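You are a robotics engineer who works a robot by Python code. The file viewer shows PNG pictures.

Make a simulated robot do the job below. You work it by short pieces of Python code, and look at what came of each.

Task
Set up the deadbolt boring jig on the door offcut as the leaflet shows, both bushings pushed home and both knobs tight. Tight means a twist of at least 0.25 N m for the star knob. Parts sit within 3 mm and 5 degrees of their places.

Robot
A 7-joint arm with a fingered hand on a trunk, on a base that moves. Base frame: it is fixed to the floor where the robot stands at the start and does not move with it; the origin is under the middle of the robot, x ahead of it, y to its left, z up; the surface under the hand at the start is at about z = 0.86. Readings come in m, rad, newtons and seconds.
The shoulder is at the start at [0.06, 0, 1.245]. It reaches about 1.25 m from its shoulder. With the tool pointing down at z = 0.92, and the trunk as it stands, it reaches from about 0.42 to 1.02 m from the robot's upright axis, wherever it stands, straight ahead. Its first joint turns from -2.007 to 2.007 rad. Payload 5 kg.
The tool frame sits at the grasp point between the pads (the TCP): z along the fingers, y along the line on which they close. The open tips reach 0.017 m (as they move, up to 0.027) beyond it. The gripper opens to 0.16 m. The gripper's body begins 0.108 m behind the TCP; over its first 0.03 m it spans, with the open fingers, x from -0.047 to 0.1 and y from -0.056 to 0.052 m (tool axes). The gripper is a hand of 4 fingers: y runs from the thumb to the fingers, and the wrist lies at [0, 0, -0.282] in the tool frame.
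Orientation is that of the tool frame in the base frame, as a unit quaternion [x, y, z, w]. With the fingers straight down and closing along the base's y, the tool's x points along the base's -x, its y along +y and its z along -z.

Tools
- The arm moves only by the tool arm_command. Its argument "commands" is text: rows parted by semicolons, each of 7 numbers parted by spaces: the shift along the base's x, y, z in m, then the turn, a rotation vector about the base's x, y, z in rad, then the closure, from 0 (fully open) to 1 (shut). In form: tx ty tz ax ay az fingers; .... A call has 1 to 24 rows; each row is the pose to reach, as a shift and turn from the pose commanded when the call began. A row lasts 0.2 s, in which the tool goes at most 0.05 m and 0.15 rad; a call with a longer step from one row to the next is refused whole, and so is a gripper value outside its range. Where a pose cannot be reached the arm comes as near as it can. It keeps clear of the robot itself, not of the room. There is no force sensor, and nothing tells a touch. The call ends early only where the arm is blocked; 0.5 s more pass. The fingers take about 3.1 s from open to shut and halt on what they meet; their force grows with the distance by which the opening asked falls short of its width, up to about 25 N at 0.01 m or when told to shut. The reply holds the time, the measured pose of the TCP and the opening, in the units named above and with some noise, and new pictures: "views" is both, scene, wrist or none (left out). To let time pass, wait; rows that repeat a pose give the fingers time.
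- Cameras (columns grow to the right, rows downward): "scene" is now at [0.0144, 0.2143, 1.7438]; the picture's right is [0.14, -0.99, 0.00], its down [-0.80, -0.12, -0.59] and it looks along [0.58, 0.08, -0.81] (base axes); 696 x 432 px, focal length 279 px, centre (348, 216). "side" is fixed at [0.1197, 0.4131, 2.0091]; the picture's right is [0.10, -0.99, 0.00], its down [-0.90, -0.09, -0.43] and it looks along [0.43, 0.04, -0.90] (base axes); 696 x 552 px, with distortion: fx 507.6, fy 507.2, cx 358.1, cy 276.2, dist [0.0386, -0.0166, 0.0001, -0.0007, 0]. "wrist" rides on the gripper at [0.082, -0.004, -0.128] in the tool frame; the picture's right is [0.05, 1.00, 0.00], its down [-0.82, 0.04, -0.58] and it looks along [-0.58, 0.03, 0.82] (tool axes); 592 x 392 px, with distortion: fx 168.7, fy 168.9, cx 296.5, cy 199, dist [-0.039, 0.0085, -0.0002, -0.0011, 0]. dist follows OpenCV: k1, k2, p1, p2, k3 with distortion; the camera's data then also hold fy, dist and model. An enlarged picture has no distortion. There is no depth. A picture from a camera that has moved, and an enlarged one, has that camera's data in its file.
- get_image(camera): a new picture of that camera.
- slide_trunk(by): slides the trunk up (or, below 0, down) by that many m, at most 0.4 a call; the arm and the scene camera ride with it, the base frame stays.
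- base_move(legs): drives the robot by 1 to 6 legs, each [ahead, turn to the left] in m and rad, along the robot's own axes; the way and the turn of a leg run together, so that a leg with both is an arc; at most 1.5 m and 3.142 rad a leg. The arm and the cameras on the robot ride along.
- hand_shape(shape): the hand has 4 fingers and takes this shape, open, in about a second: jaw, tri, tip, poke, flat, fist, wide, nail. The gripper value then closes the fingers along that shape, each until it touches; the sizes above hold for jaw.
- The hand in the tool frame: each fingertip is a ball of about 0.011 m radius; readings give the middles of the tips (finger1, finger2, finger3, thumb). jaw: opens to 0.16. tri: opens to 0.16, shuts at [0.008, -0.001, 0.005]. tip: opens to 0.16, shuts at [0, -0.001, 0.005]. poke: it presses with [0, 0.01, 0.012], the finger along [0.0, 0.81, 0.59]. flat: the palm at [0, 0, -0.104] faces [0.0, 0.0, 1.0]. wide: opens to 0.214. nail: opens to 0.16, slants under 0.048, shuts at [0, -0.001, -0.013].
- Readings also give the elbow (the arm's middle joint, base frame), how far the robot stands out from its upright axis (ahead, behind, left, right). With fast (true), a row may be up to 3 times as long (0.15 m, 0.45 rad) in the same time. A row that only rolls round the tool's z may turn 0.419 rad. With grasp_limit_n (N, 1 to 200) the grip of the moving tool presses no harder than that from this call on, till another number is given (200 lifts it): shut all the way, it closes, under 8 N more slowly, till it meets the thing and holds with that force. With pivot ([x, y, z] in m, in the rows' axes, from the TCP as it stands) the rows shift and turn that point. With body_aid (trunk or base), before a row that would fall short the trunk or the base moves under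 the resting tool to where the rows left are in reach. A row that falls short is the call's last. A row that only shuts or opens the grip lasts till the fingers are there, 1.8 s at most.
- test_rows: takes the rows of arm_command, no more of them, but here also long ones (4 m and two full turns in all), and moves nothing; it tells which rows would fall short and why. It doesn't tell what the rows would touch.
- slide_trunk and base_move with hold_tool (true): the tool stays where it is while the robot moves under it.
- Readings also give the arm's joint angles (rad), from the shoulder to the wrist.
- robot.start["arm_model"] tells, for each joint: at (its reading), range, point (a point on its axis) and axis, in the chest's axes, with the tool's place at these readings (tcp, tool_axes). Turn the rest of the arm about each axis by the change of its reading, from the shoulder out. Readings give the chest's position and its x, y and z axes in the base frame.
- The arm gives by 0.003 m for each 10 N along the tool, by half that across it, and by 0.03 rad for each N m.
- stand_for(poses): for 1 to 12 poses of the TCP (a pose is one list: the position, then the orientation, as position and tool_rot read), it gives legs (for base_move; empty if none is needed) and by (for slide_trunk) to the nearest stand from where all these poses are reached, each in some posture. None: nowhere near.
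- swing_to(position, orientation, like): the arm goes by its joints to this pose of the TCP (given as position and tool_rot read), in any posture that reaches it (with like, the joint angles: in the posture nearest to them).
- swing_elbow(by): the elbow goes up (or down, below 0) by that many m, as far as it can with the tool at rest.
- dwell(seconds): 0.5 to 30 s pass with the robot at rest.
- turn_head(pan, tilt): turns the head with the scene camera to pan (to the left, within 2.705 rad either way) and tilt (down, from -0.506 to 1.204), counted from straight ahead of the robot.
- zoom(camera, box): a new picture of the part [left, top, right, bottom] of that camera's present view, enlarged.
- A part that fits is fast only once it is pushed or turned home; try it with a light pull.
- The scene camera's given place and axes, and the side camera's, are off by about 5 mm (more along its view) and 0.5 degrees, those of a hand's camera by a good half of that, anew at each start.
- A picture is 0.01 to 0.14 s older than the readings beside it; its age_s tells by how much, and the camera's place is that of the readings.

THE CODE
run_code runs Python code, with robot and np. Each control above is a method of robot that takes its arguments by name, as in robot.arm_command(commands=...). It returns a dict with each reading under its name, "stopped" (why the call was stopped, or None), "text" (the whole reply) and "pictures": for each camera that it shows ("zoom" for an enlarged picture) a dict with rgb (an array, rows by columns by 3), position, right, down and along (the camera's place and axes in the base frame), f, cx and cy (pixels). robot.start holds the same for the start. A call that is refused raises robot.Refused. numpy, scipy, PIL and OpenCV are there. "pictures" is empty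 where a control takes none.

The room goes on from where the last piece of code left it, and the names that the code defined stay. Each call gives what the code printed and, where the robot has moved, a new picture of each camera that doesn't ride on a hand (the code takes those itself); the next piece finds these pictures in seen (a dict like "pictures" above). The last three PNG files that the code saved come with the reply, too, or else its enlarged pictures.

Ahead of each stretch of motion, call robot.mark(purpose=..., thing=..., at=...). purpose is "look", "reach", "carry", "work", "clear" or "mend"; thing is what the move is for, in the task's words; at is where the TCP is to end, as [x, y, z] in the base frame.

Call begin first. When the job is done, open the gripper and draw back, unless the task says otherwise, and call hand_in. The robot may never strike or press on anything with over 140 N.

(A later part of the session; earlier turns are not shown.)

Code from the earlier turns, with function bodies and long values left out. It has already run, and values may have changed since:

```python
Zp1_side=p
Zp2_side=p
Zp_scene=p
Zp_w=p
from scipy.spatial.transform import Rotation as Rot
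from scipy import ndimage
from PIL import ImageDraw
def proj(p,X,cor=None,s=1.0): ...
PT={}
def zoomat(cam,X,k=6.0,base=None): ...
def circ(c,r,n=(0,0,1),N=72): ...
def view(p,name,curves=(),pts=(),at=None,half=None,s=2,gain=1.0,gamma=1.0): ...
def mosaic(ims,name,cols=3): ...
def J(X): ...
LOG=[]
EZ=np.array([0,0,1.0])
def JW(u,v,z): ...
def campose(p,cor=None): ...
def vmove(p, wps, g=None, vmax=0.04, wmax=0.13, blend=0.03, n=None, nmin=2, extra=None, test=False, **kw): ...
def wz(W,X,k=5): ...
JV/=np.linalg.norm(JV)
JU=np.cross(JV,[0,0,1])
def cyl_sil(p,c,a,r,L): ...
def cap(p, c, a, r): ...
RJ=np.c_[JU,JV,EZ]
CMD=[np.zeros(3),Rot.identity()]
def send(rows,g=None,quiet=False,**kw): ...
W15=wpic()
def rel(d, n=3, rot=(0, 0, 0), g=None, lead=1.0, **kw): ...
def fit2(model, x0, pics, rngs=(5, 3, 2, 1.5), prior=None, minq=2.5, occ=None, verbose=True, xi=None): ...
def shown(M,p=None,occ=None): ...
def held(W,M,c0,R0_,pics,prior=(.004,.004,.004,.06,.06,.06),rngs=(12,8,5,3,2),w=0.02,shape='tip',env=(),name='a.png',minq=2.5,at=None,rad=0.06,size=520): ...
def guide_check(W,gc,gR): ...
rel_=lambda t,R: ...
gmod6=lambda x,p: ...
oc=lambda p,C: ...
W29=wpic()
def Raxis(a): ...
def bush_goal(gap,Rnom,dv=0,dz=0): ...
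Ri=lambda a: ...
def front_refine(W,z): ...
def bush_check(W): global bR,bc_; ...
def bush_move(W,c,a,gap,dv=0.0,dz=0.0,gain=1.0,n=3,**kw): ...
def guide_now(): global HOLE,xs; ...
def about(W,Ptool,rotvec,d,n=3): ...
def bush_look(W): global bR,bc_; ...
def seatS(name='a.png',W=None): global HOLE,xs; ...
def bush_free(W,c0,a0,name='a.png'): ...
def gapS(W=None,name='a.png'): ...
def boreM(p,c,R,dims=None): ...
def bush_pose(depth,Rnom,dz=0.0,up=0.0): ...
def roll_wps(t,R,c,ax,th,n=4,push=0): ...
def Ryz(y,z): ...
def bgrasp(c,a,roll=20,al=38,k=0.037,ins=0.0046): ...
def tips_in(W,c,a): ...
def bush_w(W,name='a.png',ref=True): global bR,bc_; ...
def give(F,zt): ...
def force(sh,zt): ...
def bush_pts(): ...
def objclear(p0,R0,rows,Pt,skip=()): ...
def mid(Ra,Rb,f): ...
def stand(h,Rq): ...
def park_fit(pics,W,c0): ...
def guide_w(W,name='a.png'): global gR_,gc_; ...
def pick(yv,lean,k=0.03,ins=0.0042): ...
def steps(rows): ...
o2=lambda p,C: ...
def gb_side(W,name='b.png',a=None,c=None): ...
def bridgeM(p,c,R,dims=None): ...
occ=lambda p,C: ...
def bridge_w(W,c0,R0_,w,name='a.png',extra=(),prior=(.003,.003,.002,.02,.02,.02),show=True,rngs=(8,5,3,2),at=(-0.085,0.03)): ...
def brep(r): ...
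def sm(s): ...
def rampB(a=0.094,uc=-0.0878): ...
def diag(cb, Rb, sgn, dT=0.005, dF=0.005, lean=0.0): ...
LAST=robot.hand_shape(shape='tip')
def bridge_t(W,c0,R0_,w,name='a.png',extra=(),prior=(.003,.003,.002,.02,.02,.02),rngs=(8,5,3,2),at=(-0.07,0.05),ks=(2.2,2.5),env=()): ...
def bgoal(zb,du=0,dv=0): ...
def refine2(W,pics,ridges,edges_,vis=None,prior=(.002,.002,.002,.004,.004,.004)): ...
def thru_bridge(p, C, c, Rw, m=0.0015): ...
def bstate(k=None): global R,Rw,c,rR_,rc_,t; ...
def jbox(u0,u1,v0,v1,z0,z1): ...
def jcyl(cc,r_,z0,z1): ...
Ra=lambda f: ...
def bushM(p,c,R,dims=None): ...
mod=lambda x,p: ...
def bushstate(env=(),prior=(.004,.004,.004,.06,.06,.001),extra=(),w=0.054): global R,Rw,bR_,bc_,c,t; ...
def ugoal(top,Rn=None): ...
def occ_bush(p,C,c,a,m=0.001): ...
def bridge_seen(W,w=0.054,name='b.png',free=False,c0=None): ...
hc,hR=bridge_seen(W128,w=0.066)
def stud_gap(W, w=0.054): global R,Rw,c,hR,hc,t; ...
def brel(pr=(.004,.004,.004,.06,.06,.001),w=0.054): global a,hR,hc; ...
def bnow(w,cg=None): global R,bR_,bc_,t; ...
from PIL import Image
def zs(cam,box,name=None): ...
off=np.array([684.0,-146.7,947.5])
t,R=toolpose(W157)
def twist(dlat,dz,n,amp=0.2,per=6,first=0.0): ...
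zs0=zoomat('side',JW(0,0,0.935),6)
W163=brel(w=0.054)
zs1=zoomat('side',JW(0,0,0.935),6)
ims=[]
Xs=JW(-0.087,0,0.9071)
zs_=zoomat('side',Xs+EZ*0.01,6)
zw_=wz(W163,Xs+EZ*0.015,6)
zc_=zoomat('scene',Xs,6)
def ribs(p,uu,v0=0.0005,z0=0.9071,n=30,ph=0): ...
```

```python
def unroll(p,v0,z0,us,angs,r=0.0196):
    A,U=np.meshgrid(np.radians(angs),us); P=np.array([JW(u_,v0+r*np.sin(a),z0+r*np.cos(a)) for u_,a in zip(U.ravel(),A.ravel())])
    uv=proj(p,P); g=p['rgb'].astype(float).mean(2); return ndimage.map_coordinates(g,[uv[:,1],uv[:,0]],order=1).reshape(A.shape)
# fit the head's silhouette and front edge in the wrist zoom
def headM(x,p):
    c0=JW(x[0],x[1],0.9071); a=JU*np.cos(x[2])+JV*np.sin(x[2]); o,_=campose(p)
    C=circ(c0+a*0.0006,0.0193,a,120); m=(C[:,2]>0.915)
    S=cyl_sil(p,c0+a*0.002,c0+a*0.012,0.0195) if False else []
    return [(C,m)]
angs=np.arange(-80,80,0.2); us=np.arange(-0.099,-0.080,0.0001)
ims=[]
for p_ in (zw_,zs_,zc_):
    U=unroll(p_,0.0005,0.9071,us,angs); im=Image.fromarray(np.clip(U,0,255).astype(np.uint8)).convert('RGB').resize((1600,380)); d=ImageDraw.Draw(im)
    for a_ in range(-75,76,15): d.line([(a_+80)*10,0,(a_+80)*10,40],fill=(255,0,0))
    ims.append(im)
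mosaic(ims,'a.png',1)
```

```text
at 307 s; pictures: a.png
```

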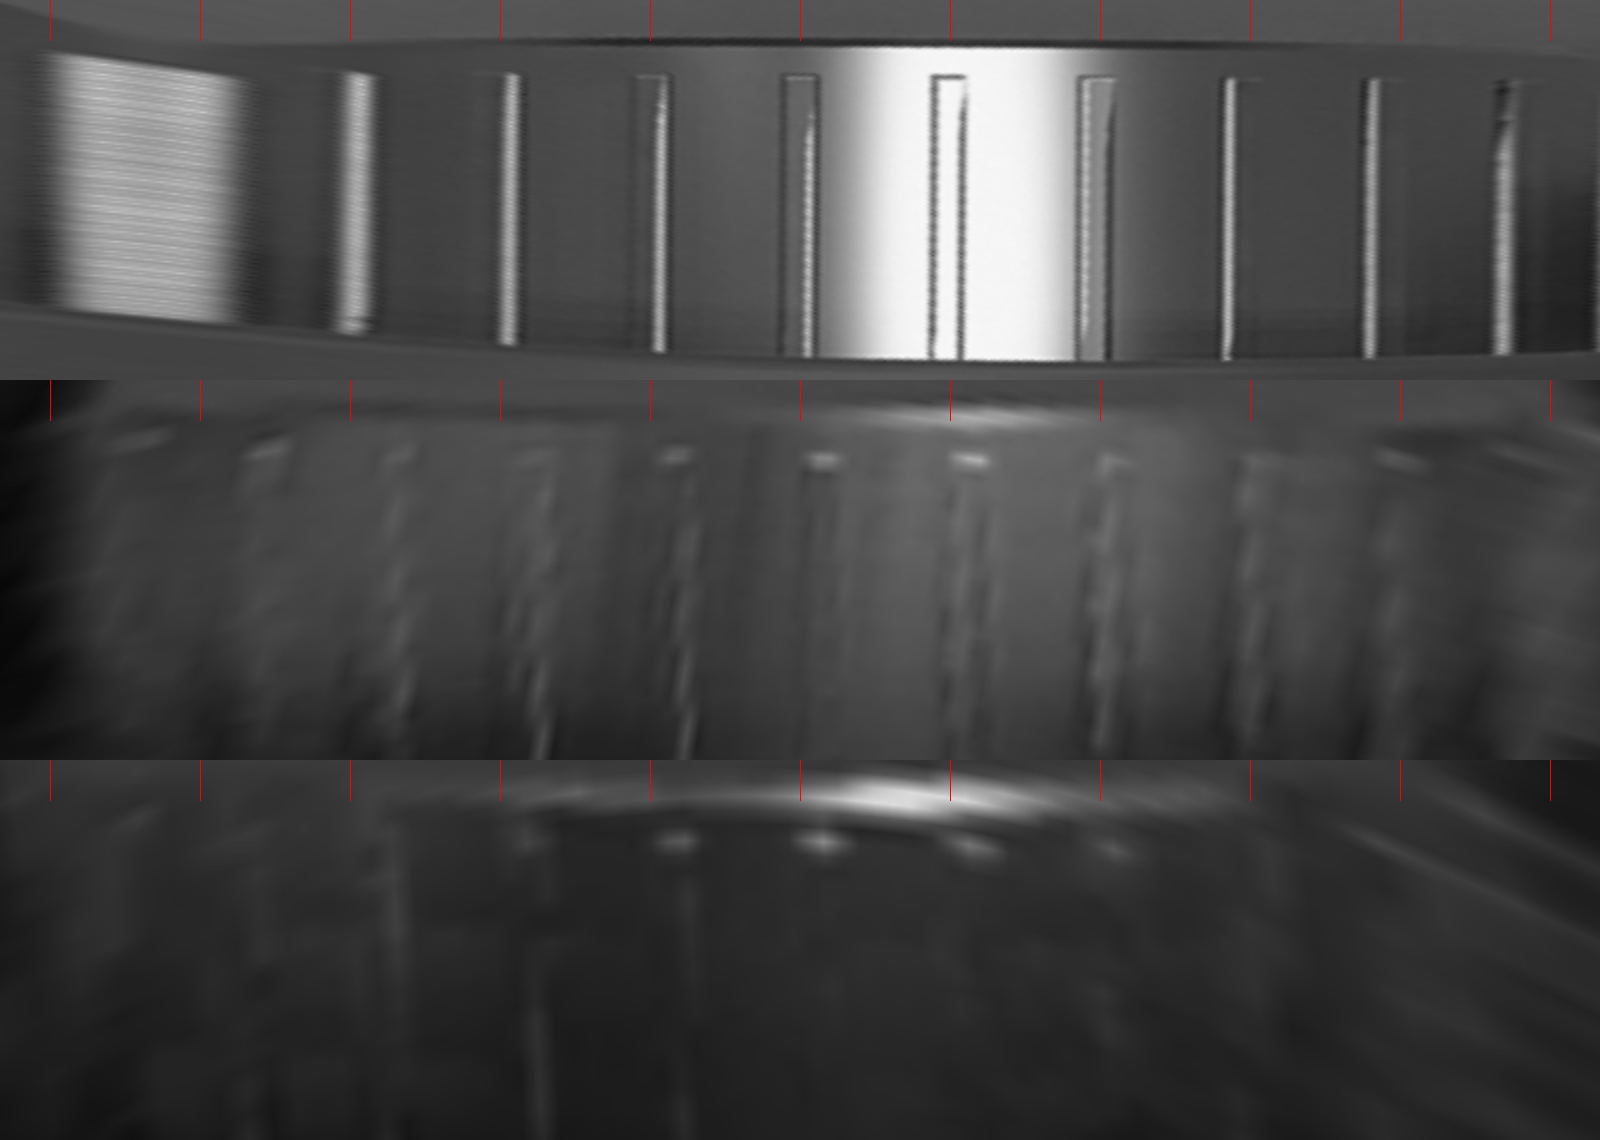

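```python
robot.mark(purpose='mend',thing='large bushing',at=[float(x) for x in JW(0,0,0.954)])
zz_=[0.004,0.012,0.018,0.018,0.012,0.006,0.002,0.0,-0.0015]
rows=[np.r_[(-0.0002*JU+0.0003*JV)*(i>1)+EZ*z_,0,0,0] for i,z_ in enumerate(zz_)]
r=send(rows)
W164=brel(w=0.054); print('short',np.round((J(CMD[0])-J(np.array(LAST['position'])))*1000+off,1))
```

```text
{'t': 309.5, 'stopped': None, 'position': [0.648, 0.5069, 0.9601], 'tool_rot': [0.343, 0.939, 0.003, 0.005], 'opening': 0.0509, 'joint angles': [-0.726, 0.876, -0.017, 1.463, 0.009, 0.792, -0.162]}
tips [[0.0304, 0.0951, 0.0048], [-0.001, 0.0348, 0.0048], [-0.0303, 0.0953, 0.0033], [-0.0002, -0.0365, 0.003]] chest [0.0012, 0.0002, 1.2456]
fit [ 0.0004 -0.0004  0.0006  0.1088  0.1213 -0.    ] n [234] med 0.13
top [ 0.0016 -0.0009  0.9592] axis deg (u,v) [-5.12  7.5 ] in tool [-0.0008 -0.0005  0.0013] tool [0.0014 0.     0.9605]
[array([ 0.0281,  0.0214, -0.0031]), array([-0.0289, -0.0215, -0.0021])]
fit [-0.0011  0.0009 -0.0001 -0.0037  0.0029 -0.0027] n [151, 98] med 0.17
hole [-0.0002  0.0018  0.9369] bridge tilt [-0.21 -0.17] shank end - hole [-0.0006  0.0008 -0.0041] shoulder - hole [ 0.0004 -0.0007  0.0068]
short [-2.5  1.2 -2.5]
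at 309 s; pictures: scene, side, a.png, b.png
```

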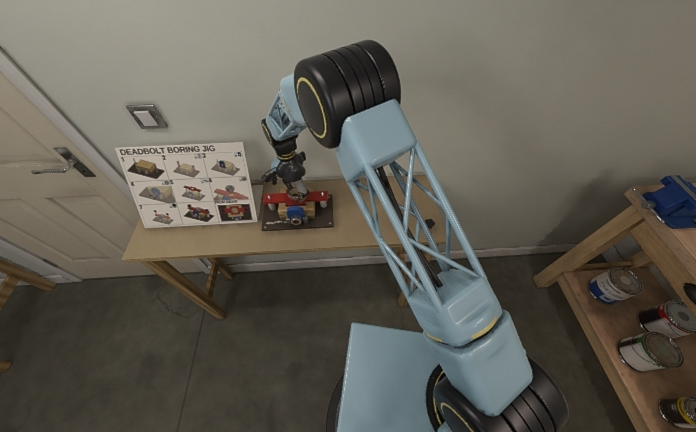

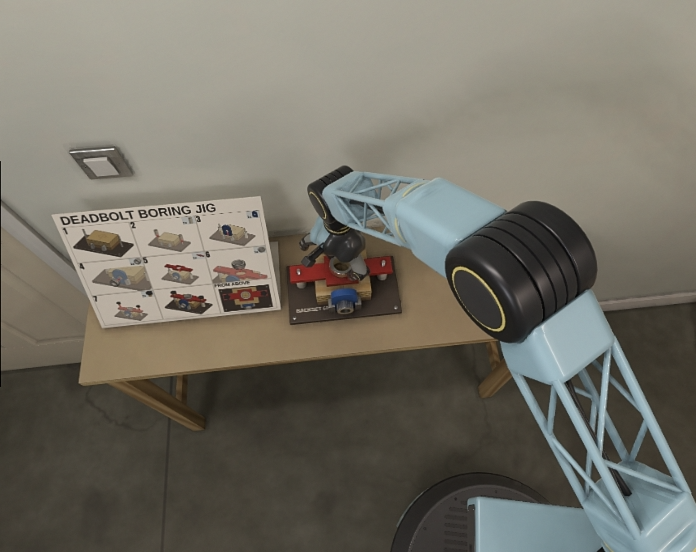

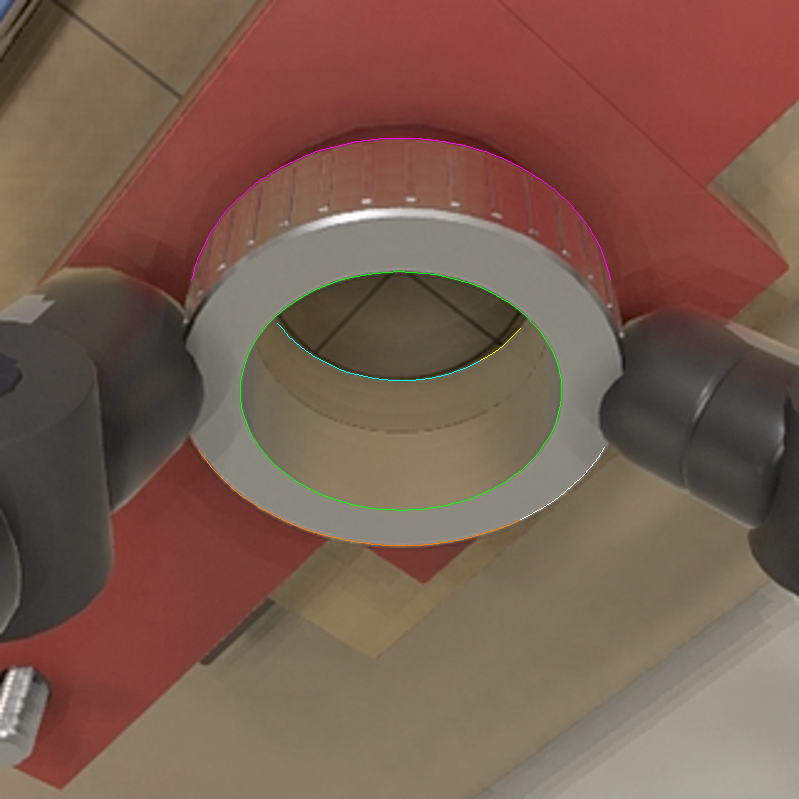

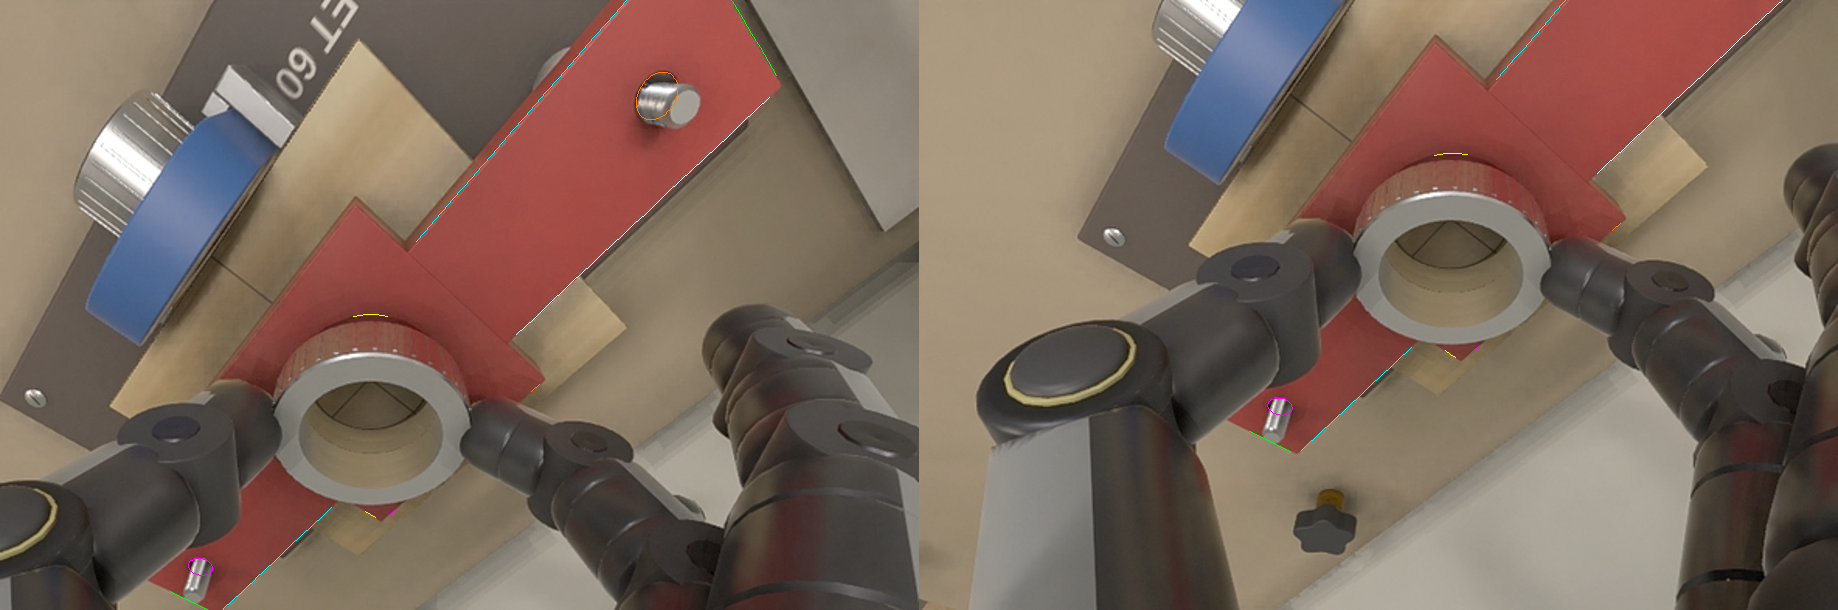

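```python
r=rel([0,0,0.011],n=3)
W165=brel(w=0.054); print('short',np.round((J(CMD[0])-J(np.array(LAST['position'])))*1000+off,1))
```

```text
{'t': 310.4, 'stopped': None, 'position': [0.646, 0.5065, 0.9698], 'tool_rot': [0.342, 0.94, 0.003, 0.005], 'opening': 0.0509, 'joint angles': [-0.726, 0.862, -0.016, 1.466, 0.009, 0.803, -0.162]}
tips [[0.0304, 0.0951, 0.0048], [-0.001, 0.0348, 0.0048], [-0.0303, 0.0953, 0.0033], [-0.0002, -0.0365, 0.003]] chest [0.0012, 0.0007, 1.2455]
fit [-0.0005  0.0005 -0.0003 -0.0858 -0.0918  0.    ] n [239] med 0.17
top [-0.0008  0.0003  0.9665] axis deg (u,v) [-1.06  1.5 ] in tool [-0.0002 -0.0004  0.0017] tool [-0.0006  0.0007  0.9682]
[array([ 0.0284,  0.0209, -0.0028]), array([-0.0285, -0.0221, -0.0017])]
fit [-0.0021  0.0009 -0.0008 -0.005   0.0163 -0.0005] n [161, 100] med 0.22
hole [-0.0011  0.0021  0.9362] bridge tilt [-0.98 -0.08] shank end - hole [-0.0002 -0.0011  0.0036] shoulder - hole [ 0.     -0.0014  0.0146]
short [-0.5  1.1 -1.2]
at 310 s; pictures: scene, side, a.png, b.png
```

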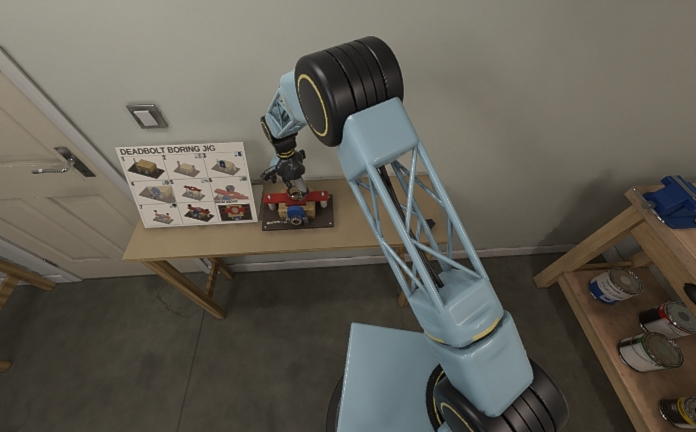

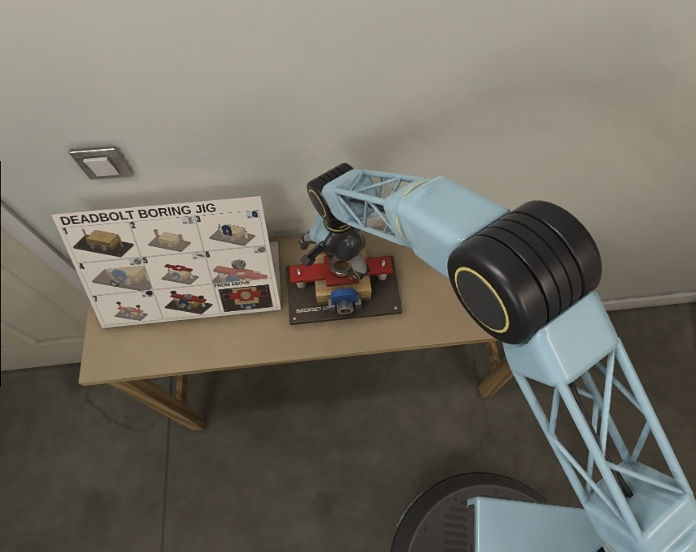

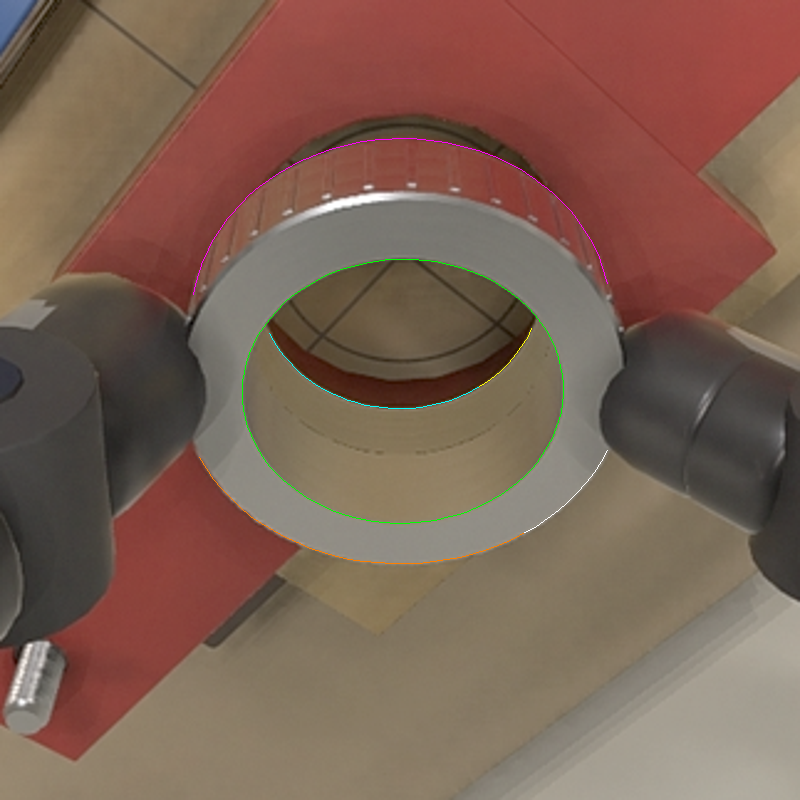

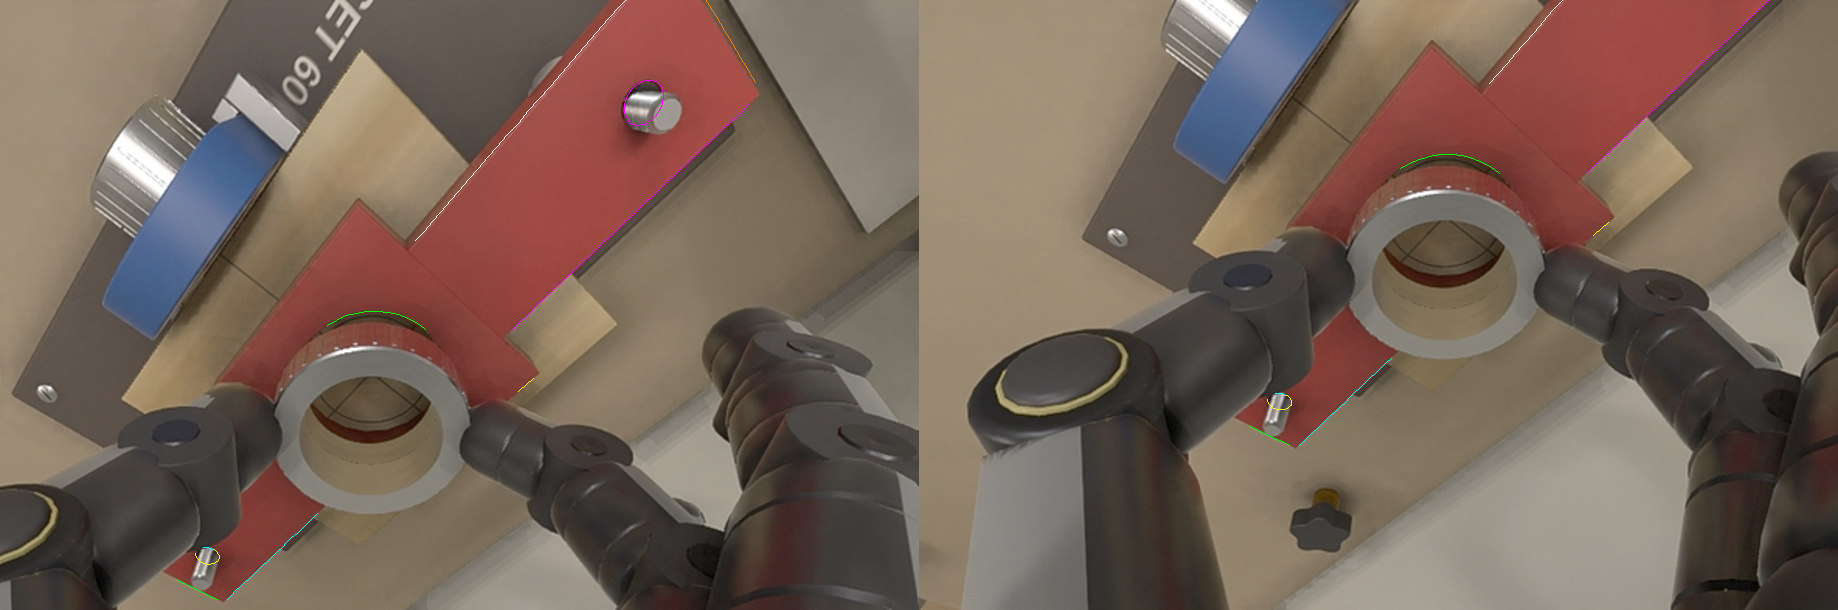

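```python
gt,gR=ugoal(hc+EZ*(0.0267+0.001)+0.0005*JU-0.0005*JV)
print((gt-t)@RJ*1000,np.degrees((gR*R.inv()).as_rotvec()))
r=vmove(W165,[(gt,gR)],n=3)
W166=brel(w=0.054); print('short',np.round((J(CMD[0])-J(np.array(LAST['position'])))*1000+off,1))
```

```text
[ 0.1537  1.3281 -2.5943] [-1.2411 -1.3517 -0.    ]
{'t': 311.4, 'stopped': None, 'position': [0.6466, 0.5095, 0.9667], 'tool_rot': [0.343, 0.939, -0.004, 0.019], 'opening': 0.0509, 'joint angles': [-0.754, 0.867, -0.038, 1.464, -0.01, 0.798, -0.134]}
tips [[0.0304, 0.0951, 0.0048], [-0.001, 0.0348, 0.0048], [-0.0303, 0.0953, 0.0033], [-0.0002, -0.0365, 0.003]] chest [0.0012, 0.0008, 1.2455]
fit [ 0.0001 -0.     -0.      0.0007  0.0007 -0.    ] n [240] med 0.16
top [-0.0009  0.0015  0.9657] axis deg (u,v) [-0.31  0.01] in tool [-0.0002 -0.0004  0.0017] tool [-0.0007  0.002   0.9674]
[array([ 0.0284,  0.0209, -0.0029]), array([-0.0285, -0.0221, -0.0015])]
fit [-0.0015 -0.0001  0.0015 -0.0049  0.0083 -0.0019] n [142, 85] med 0.15
hole [-0.0008  0.0009  0.9385] bridge tilt [-0.52 -0.17] shank end - hole [-0.0002  0.0006  0.0006] shoulder - hole [-0.0001  0.0006  0.0116]
short [-1.5 -0.3 -0.7]
at 311 s; pictures: scene, side, a.png, b.png
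```

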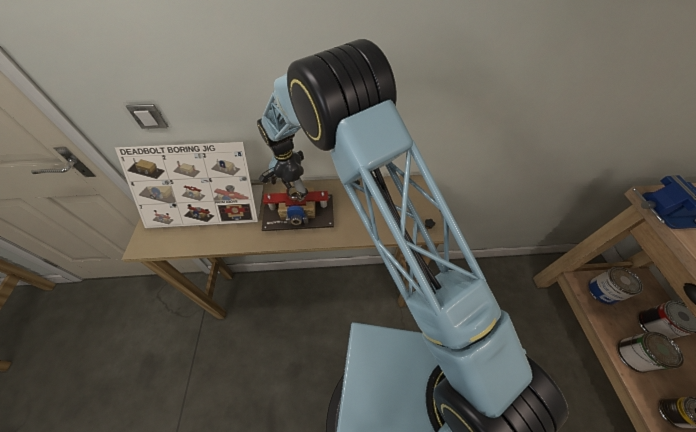

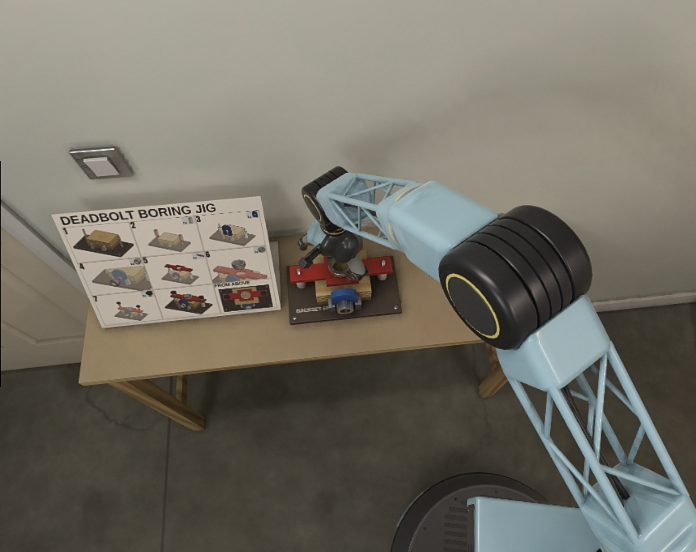

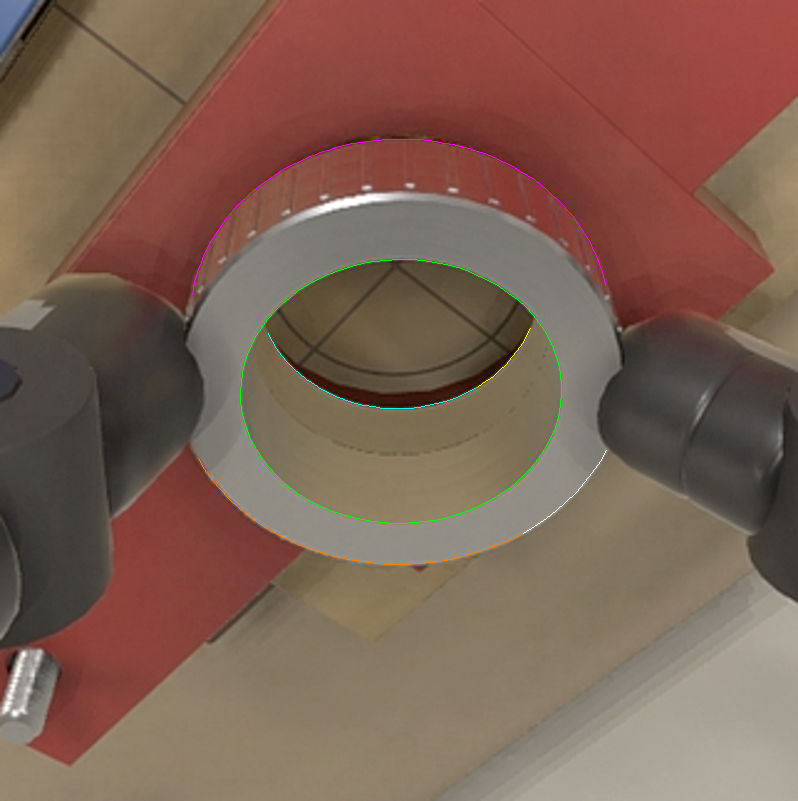

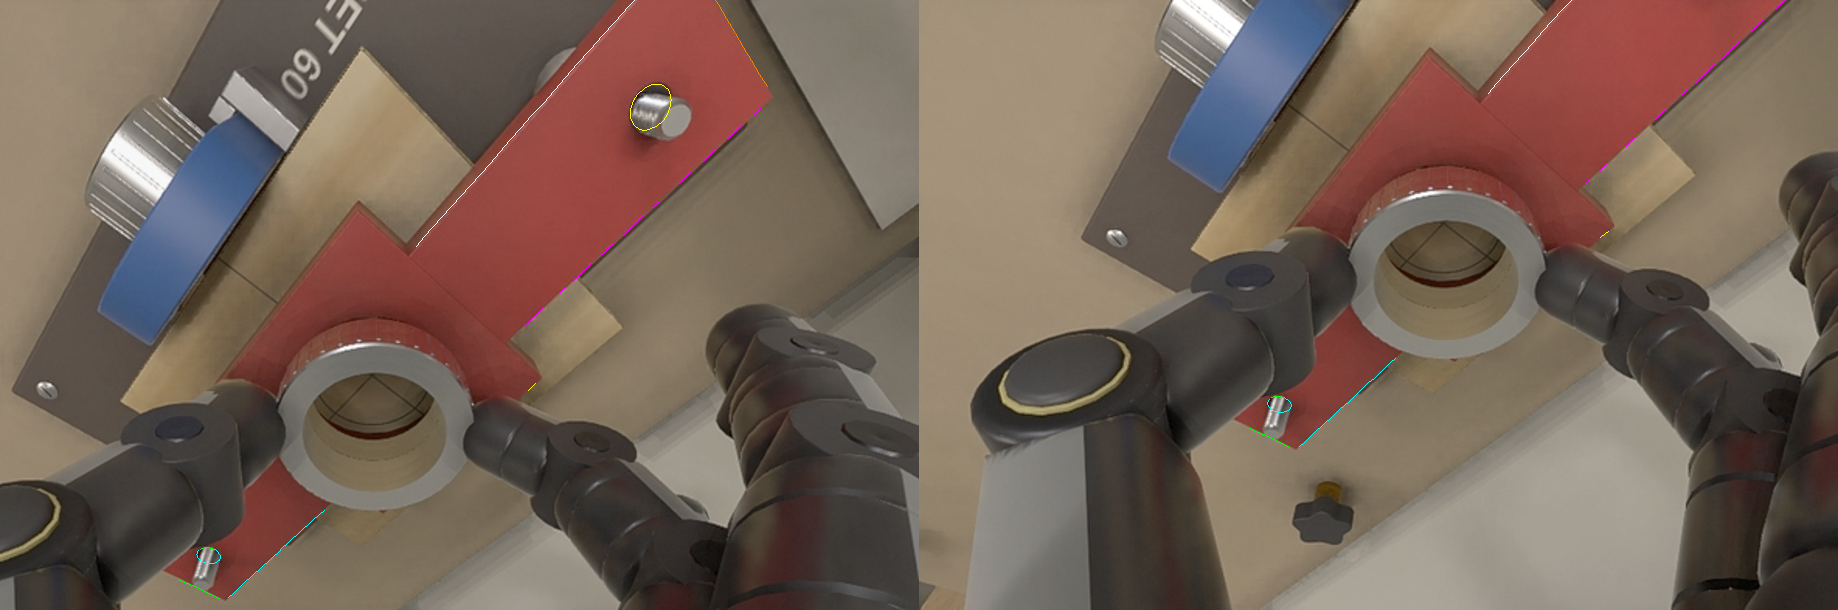

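```python
dl=0.0005*JU-0.0011*JV
rows=[np.r_[dl+EZ*z_,0,0,0] for z_ in (0,-0.0007,-0.0016,-0.0028,-0.004,-0.005)]
r=send(rows)
W167=brel(w=0.054); print('short',np.round((J(CMD[0])-J(np.array(LAST['position'])))*1000+off,1))
```

```text
{'t': 312.7, 'stopped': None, 'position': [0.6463, 0.507, 0.962], 'tool_rot': [0.343, 0.939, -0.004, 0.019], 'opening': 0.0509, 'joint angles': [-0.752, 0.873, -0.038, 1.464, -0.012, 0.792, -0.136]}
tips [[0.0304, 0.0951, 0.0048], [-0.001, 0.0348, 0.0048], [-0.0303, 0.0953, 0.0033], [-0.0002, -0.0365, 0.003]] chest [0.0013, 0.0008, 1.2455]
fit [ 0.     -0.     -0.     -0.0005 -0.0009  0.    ] n [240] med 0.17
top [-0.0003  0.0007  0.9607] axis deg (u,v) [-0.1  -0.11] in tool [-0.0003 -0.0004  0.0017] tool [-0.0002  0.0012  0.9624]
[array([ 0.0284,  0.0209, -0.0028]), array([-0.0286, -0.0221, -0.0015])]
fit [-0.0018  0.0003  0.0007 -0.0068  0.0025 -0.0031] n [153, 93] med 0.25
hole [-0.0009  0.0014  0.9377] bridge tilt [-0.22 -0.35] shank end - hole [ 0.0006 -0.0008 -0.0038] shoulder - hole [ 0.0006 -0.0008  0.0072]
short [-0.2  0.9 -1. ]
at 313 s; pictures: scene, side, a.png, b.png
```

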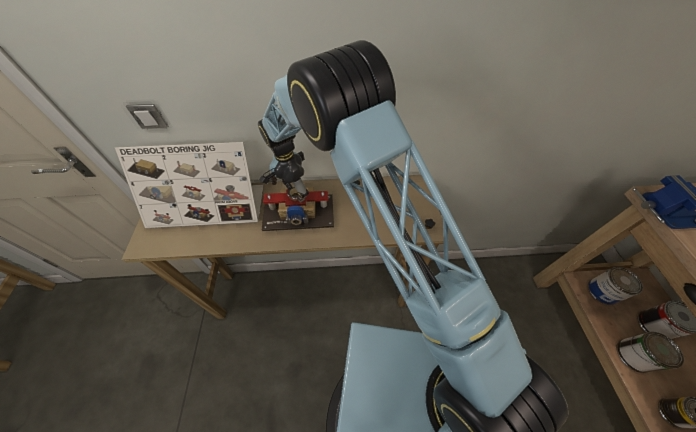

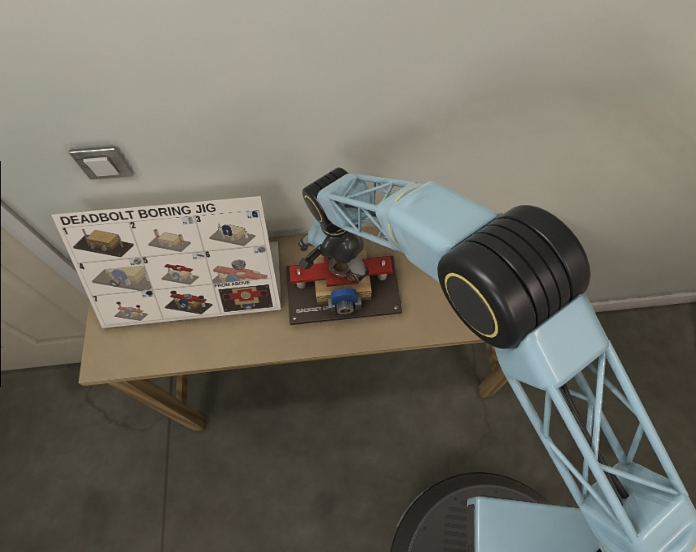

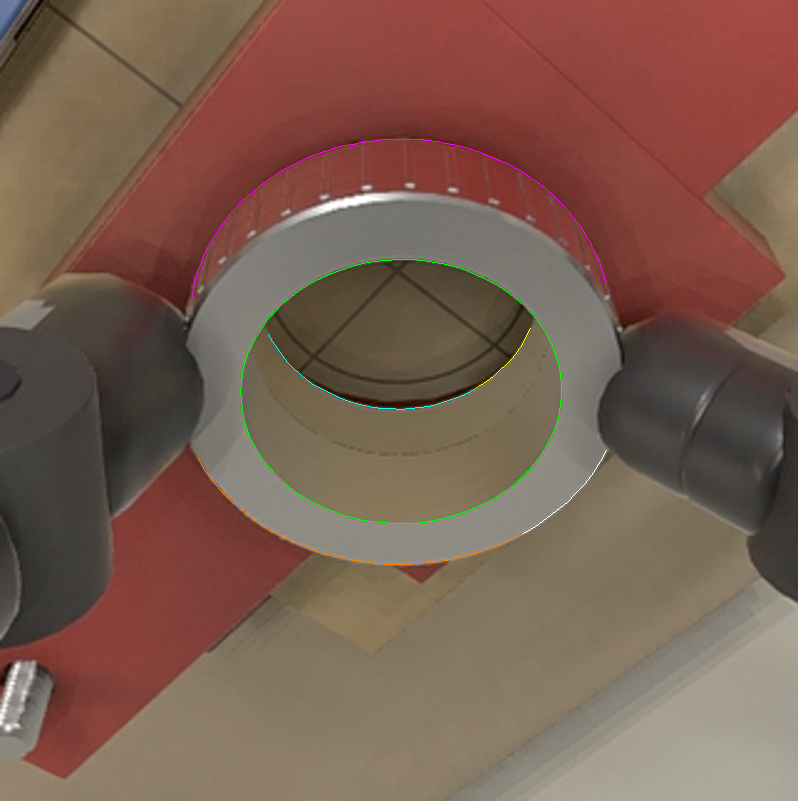

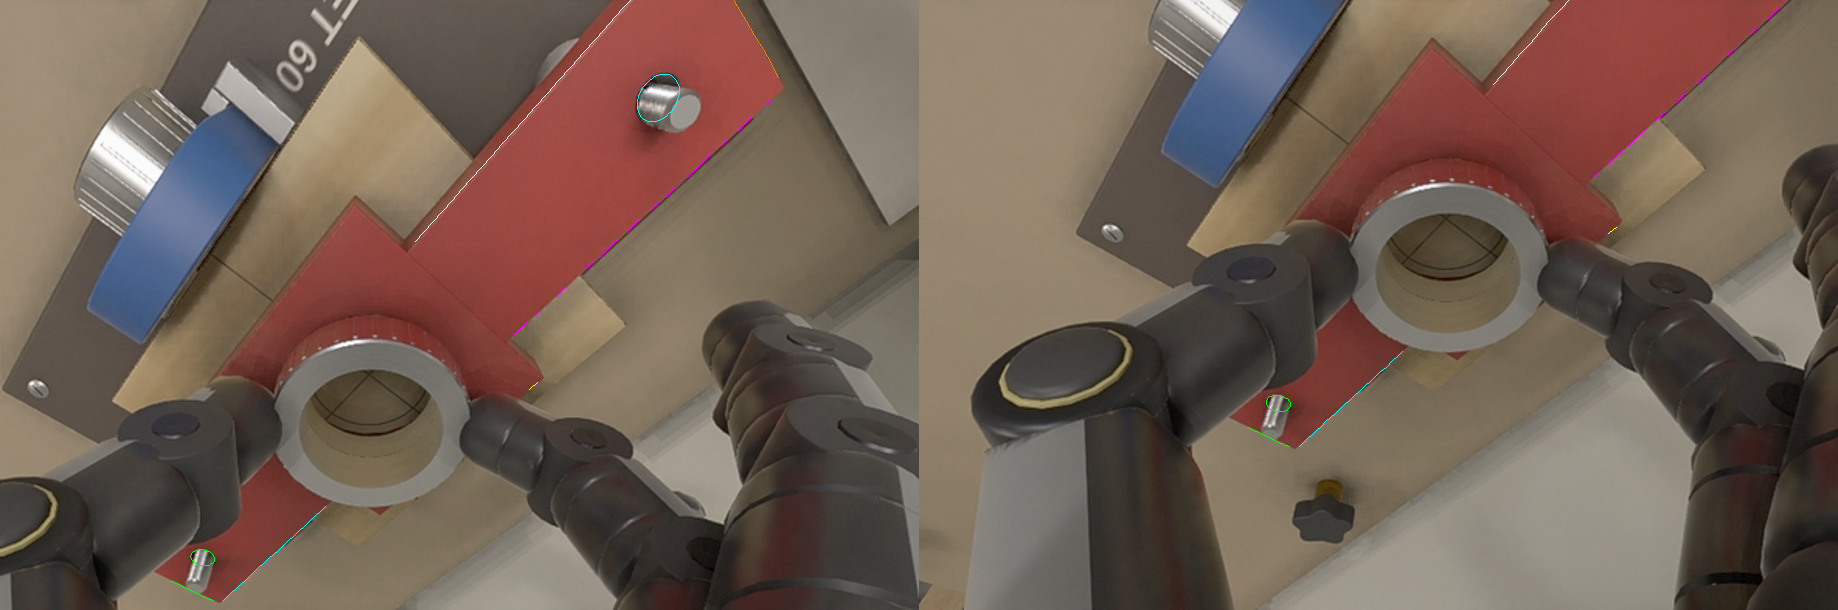

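```python
robot.mark(purpose='work',thing='large bushing',at=[float(x) for x in JW(0,0,0.954)])
dl=-0.0002*JU+0.0003*JV
rows=[np.r_[dl+EZ*z_,0,0,0] for z_ in (-0.001,-0.003,-0.005,-0.007,-0.0095,-0.012,-0.0145,-0.0152,-0.0152)]
r=send(rows)
W168=brel(w=0.054); print('short',np.round((J(CMD[0])-J(np.array(LAST['position'])))*1000+off,1))
```

```text
{'t': 314.5, 'stopped': None, 'position': [0.6462, 0.5082, 0.9535], 'tool_rot': [0.342, 0.939, -0.007, 0.017], 'opening': 0.0511, 'joint angles': [-0.75, 0.89, -0.037, 1.456, -0.012, 0.794, -0.134]}
tips [[0.0304, 0.0951, 0.0048], [-0.001, 0.0348, 0.0048], [-0.0303, 0.0953, 0.0033], [-0.0002, -0.0365, 0.003]] chest [-0.0005, -0.0008, 1.2455]
fit [-0.0001 -0.      0.0002 -0.0007 -0.0097  0.    ] n [204] med 0.13
top [0.0001 0.0005 0.9522] axis deg (u,v) [-0.02 -0.34] in tool [-0.0002 -0.0005  0.0015] tool [0.0003 0.001  0.9537]
[array([ 0.0285,  0.0209, -0.0033]), array([-0.0284, -0.0221, -0.0014])]
fit [-0.0005  0.0004 -0.0003 -0.0067  0.0092 -0.0016] n [164, 102] med 0.15
hole [0.0002 0.0012 0.9367] bridge tilt [-0.6  -0.26] shank end - hole [-0.0002 -0.0008 -0.0112] shoulder - hole [-0.0002 -0.0008 -0.0002]
short [-0.6  0.  -7.7]
at 315 s; pictures: scene, side, a.png, b.png
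```

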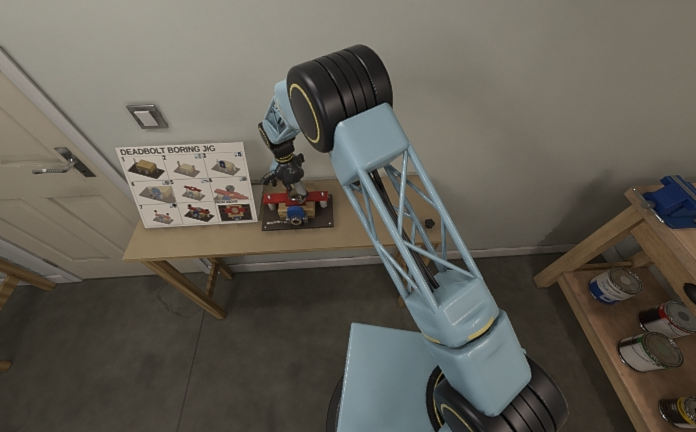

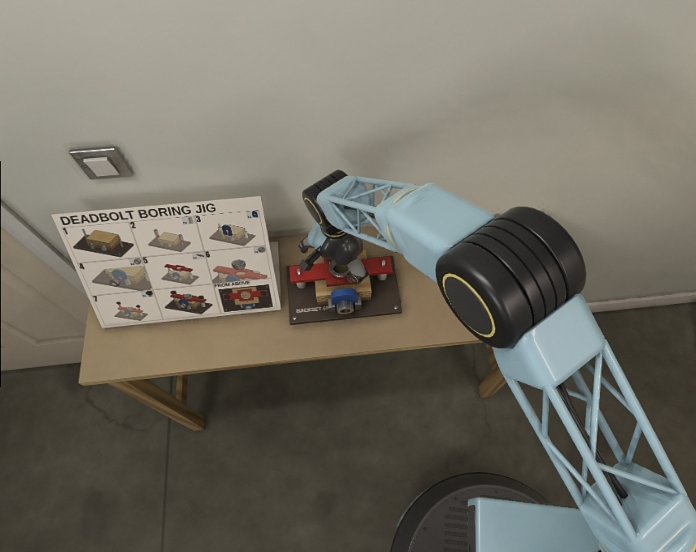

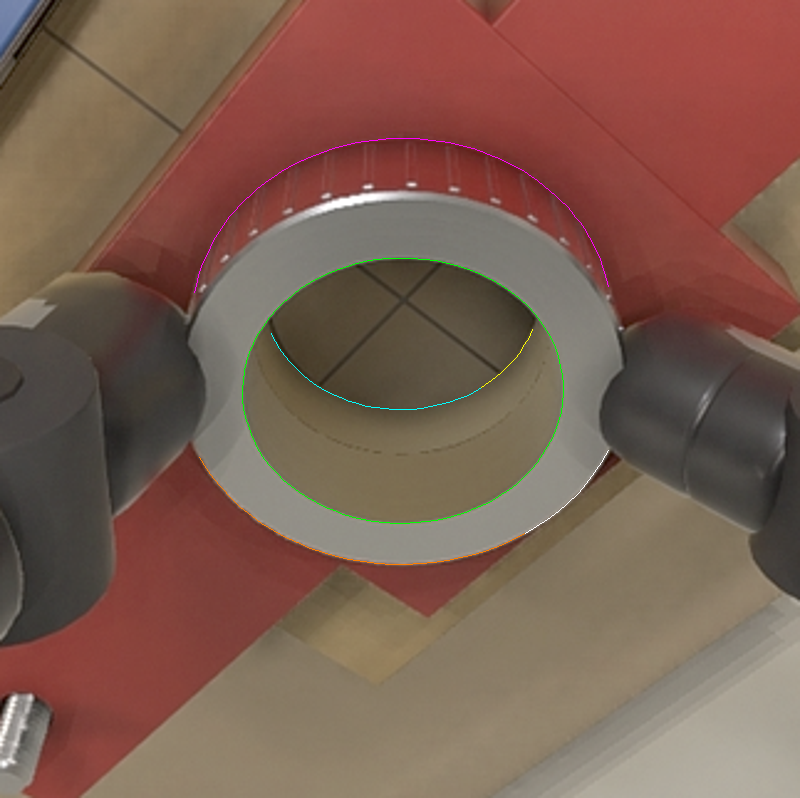

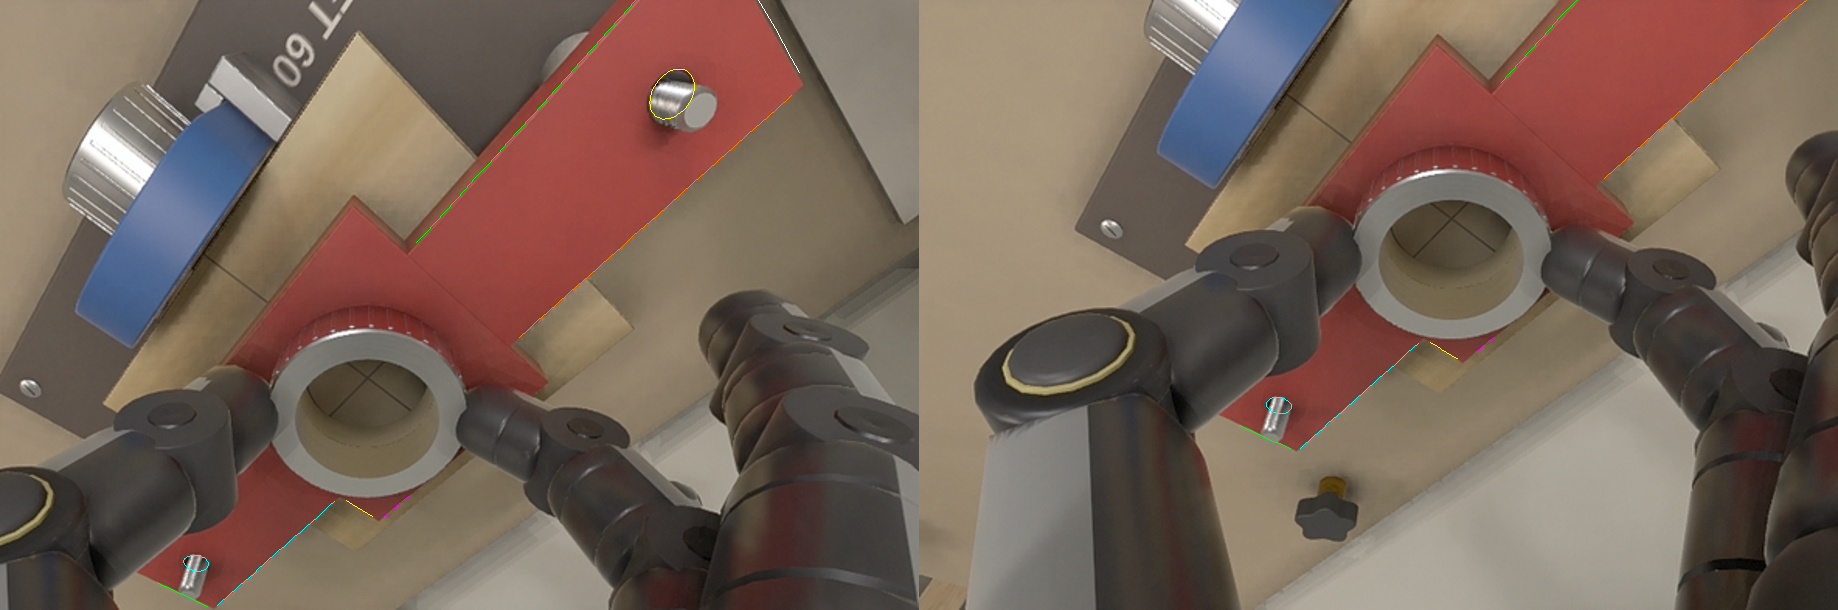

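```python
k1=np.array(PT['knob1']); k2=np.array(PT['knob2']); print(J(k1),J(k2))
zk1=wz(W168,k1-EZ*0.01,6)
ims=[view(zk1,None,pts=[k1],at=k1-EZ*0.01,half=110,s=3,gamma=0.5),view(W15,None,pts=[k2],at=k2,half=40,s=8.25,gamma=0.5),view(W29,None,pts=[k1],at=k1,half=40,s=8.25,gamma=0.5)]
for p_ in (Zp1_side,Zp2_side,Zp_scene,Zp_w):
    for k_ in (k1,k2):
        uv=proj(p_,k_); H_,W_=p_['rgb'].shape[:2]
        if 30<uv[0]<W_-30 and 30<uv[1]<H_-30: ims.append(view(p_,None,pts=[k_],at=k_,half=66,s=5,gamma=0.5))
mosaic(ims,'a.png',3)
```

```text
[ 0.0974 -0.2346  0.8892] [-0.1231 -0.4929  0.8913]
at 315 s; pictures: a.png
```

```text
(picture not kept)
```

```python
KD=[0.0185,0.0025,0.0,0.014,0.009,0.031]
def star(dims,n=121,inset=0.0):
    r0,a1,a2=dims[:3]; th=np.linspace(0,2*np.pi,n); r=r0+a1*np.cos(5*th)+a2*np.cos(10*th)-inset
    return np.c_[r*np.cos(th),r*np.sin(th),0*th]
def kin(P,dims):
    r0,a1,a2,h,rb,H=dims; th=np.arctan2(P[...,1],P[...,0]); rr=np.hypot(P[...,0],P[...,1])
    return (rr<r0+a1*np.cos(5*th)+a2*np.cos(10*th)-0.0004)&(P[...,2]>0.0003)&(P[...,2]<h-0.0003)
def knobM(p,c,R,dims=None):
    dims=KD if dims is None else dims; r0,a1,a2,h,rb,H=dims; o,_=campose(p); ol=R.inv().apply(o-c); out=[]
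    def vis(Pl):
        U=ol-Pl; U/=np.linalg.norm(U,axis=1)[:,None]; s=np.arange(0.0008,0.05,0.0008)
        return ~kin(Pl[:,None]+U[:,None]*s[None,:,None],dims).any(1)
    S=star(dims); T=np.gradient(S,axis=0); N=np.c_[T[:,1],-T[:,0],0*T[:,0]]; N/=np.linalg.norm(N,axis=1)[:,None]
    U=ol-S; U/=np.linalg.norm(U,axis=1)[:,None]; f=(N*U).sum(1)
    out.append((c+R.apply(S+[0,0,0.0003]),f<-0.03))
    B=S+[0,0,h-0.0003]; out.append((c+R.apply(B),(f>0.03)&vis(B)))
    a=R.apply(EZ); C=cap(p,c+a*(H-0.0003),a,rb); out.append((C,vis(R.inv().apply(C-c))&vis(R.inv().apply(C-c-a*0.002))))
    for C in cyl_sil(p,c+a*(H+h)/2,a,rb,H-h):
        out.append((C,vis(R.inv().apply(C-c))&vis(R.inv().apply(C-c-a*0.002))))
    return out
def RK(ph): # lobe direction ph (deg, CCW from +u), z down
    x=JU*np.cos(np.radians(ph))+JV*np.sin(np.radians(ph)); return Rot.from_matrix(np.c_[x,np.cross(-EZ,x),-EZ])
def bestphase(p,c):
    g=p['rgb'].astype(float).mean(2); sc=[]
    for ph in range(72):
        P=np.array([c+0.0185*(JU*np.cos(q)+JV*np.sin(q)) for q in np.radians(ph+36*np.arange(10))]); uv=proj(p,P); v=ndimage.map_coordinates(g,[uv[:,1],uv[:,0]],order=1); sc.append(v[1::2].sum()-v[::2].sum())
    return int(np.argmax(sc))
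ph1=bestphase(Zp_w,k1); ph2=bestphase(W15,k2); print(ph1,ph2)
def inpic(p,k_):
    uv=proj(p,k_); H_,W_=p['rgb'].shape[:2]; return 30<uv[0]<W_-30 and 30<uv[1]<H_-30
P1=[p_ for p_ in (Zp1_side,Zp2_side,Zp_scene,Zp_w) if inpic(p_,k1)]; P2=[p_ for p_ in (Zp1_side,Zp2_side,Zp_scene,Zp_w) if inpic(p_,k2)]
res=[]
for p_,k_,ph in [(zk1,k1,ph1),(P1[0],k1,ph1),(P1[1],k1,ph1),(P1[2],k1,ph1),(P2[0],k2,ph2),(P2[1],k2,ph2),(P2[2],k2,ph2)]:
    c0=np.r_[k_[:2],0.891]
    m1=lambda x,p:knobM(p,c0+x[0]*JU+x[1]*JV,RK(ph+x[2]*1000))
    x1=fit2(m1,np.zeros(3),[p_],rngs=(12,8,5,3),prior=[.004,.004,.01],verbose=False)
    m2=lambda x,p:knobM(p,c0+x[0]*JU+x[1]*JV,RK(ph+x[2]*1000),np.array(KD)+x[3:])
    x=fit2(m2,np.r_[x1,np.zeros(6)],[p_],rngs=(6,5,3,2),prior=[.004,.004,.01]+[.003]*6,verbose=False)
    print(np.round(J(c0+x[0]*JU+x[1]*JV),4),round(ph+x[2]*1000,1),np.round((np.array(KD)+x[3:])*1000,2))
    h_=0.032*p_['f']/np.linalg.norm(c0-campose(p_)[0]); res.append(view(p_,None,shown(m2(x,p_)),at=c0-EZ*0.008,half=h_,s=230/h_,gamma=0.5))
mosaic(res,'a.png',4)
```

```text
57 42
[ 0.0993 -0.2333  0.891 ] 49.3 [17.14  2.31  0.07 12.74  8.78 31.08]
[ 0.0979 -0.2332  0.891 ] 49.2 [17.34  2.34  0.01 12.14  8.91 30.59]
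[ 0.0979 -0.2331  0.891 ] 49.3 [17.33  2.26  0.02 12.03  8.59 30.86]
[ 0.0979 -0.2335  0.891 ] 49.6 [17.34  2.16  0.08 12.21  8.47 31.02]
[-0.1218 -0.4926  0.891 ] 42.4 [17.42  2.32  0.   11.89  9.14 30.08]
[-0.1218 -0.4927  0.891 ] 42.5 [17.31  2.31  0.04 12.02  8.87 30.55]
[-0.1216 -0.4926  0.891 ] 42.4 [17.4   2.25  0.03 12.08  9.   31.  ]
at 315 s; pictures: a.png
```

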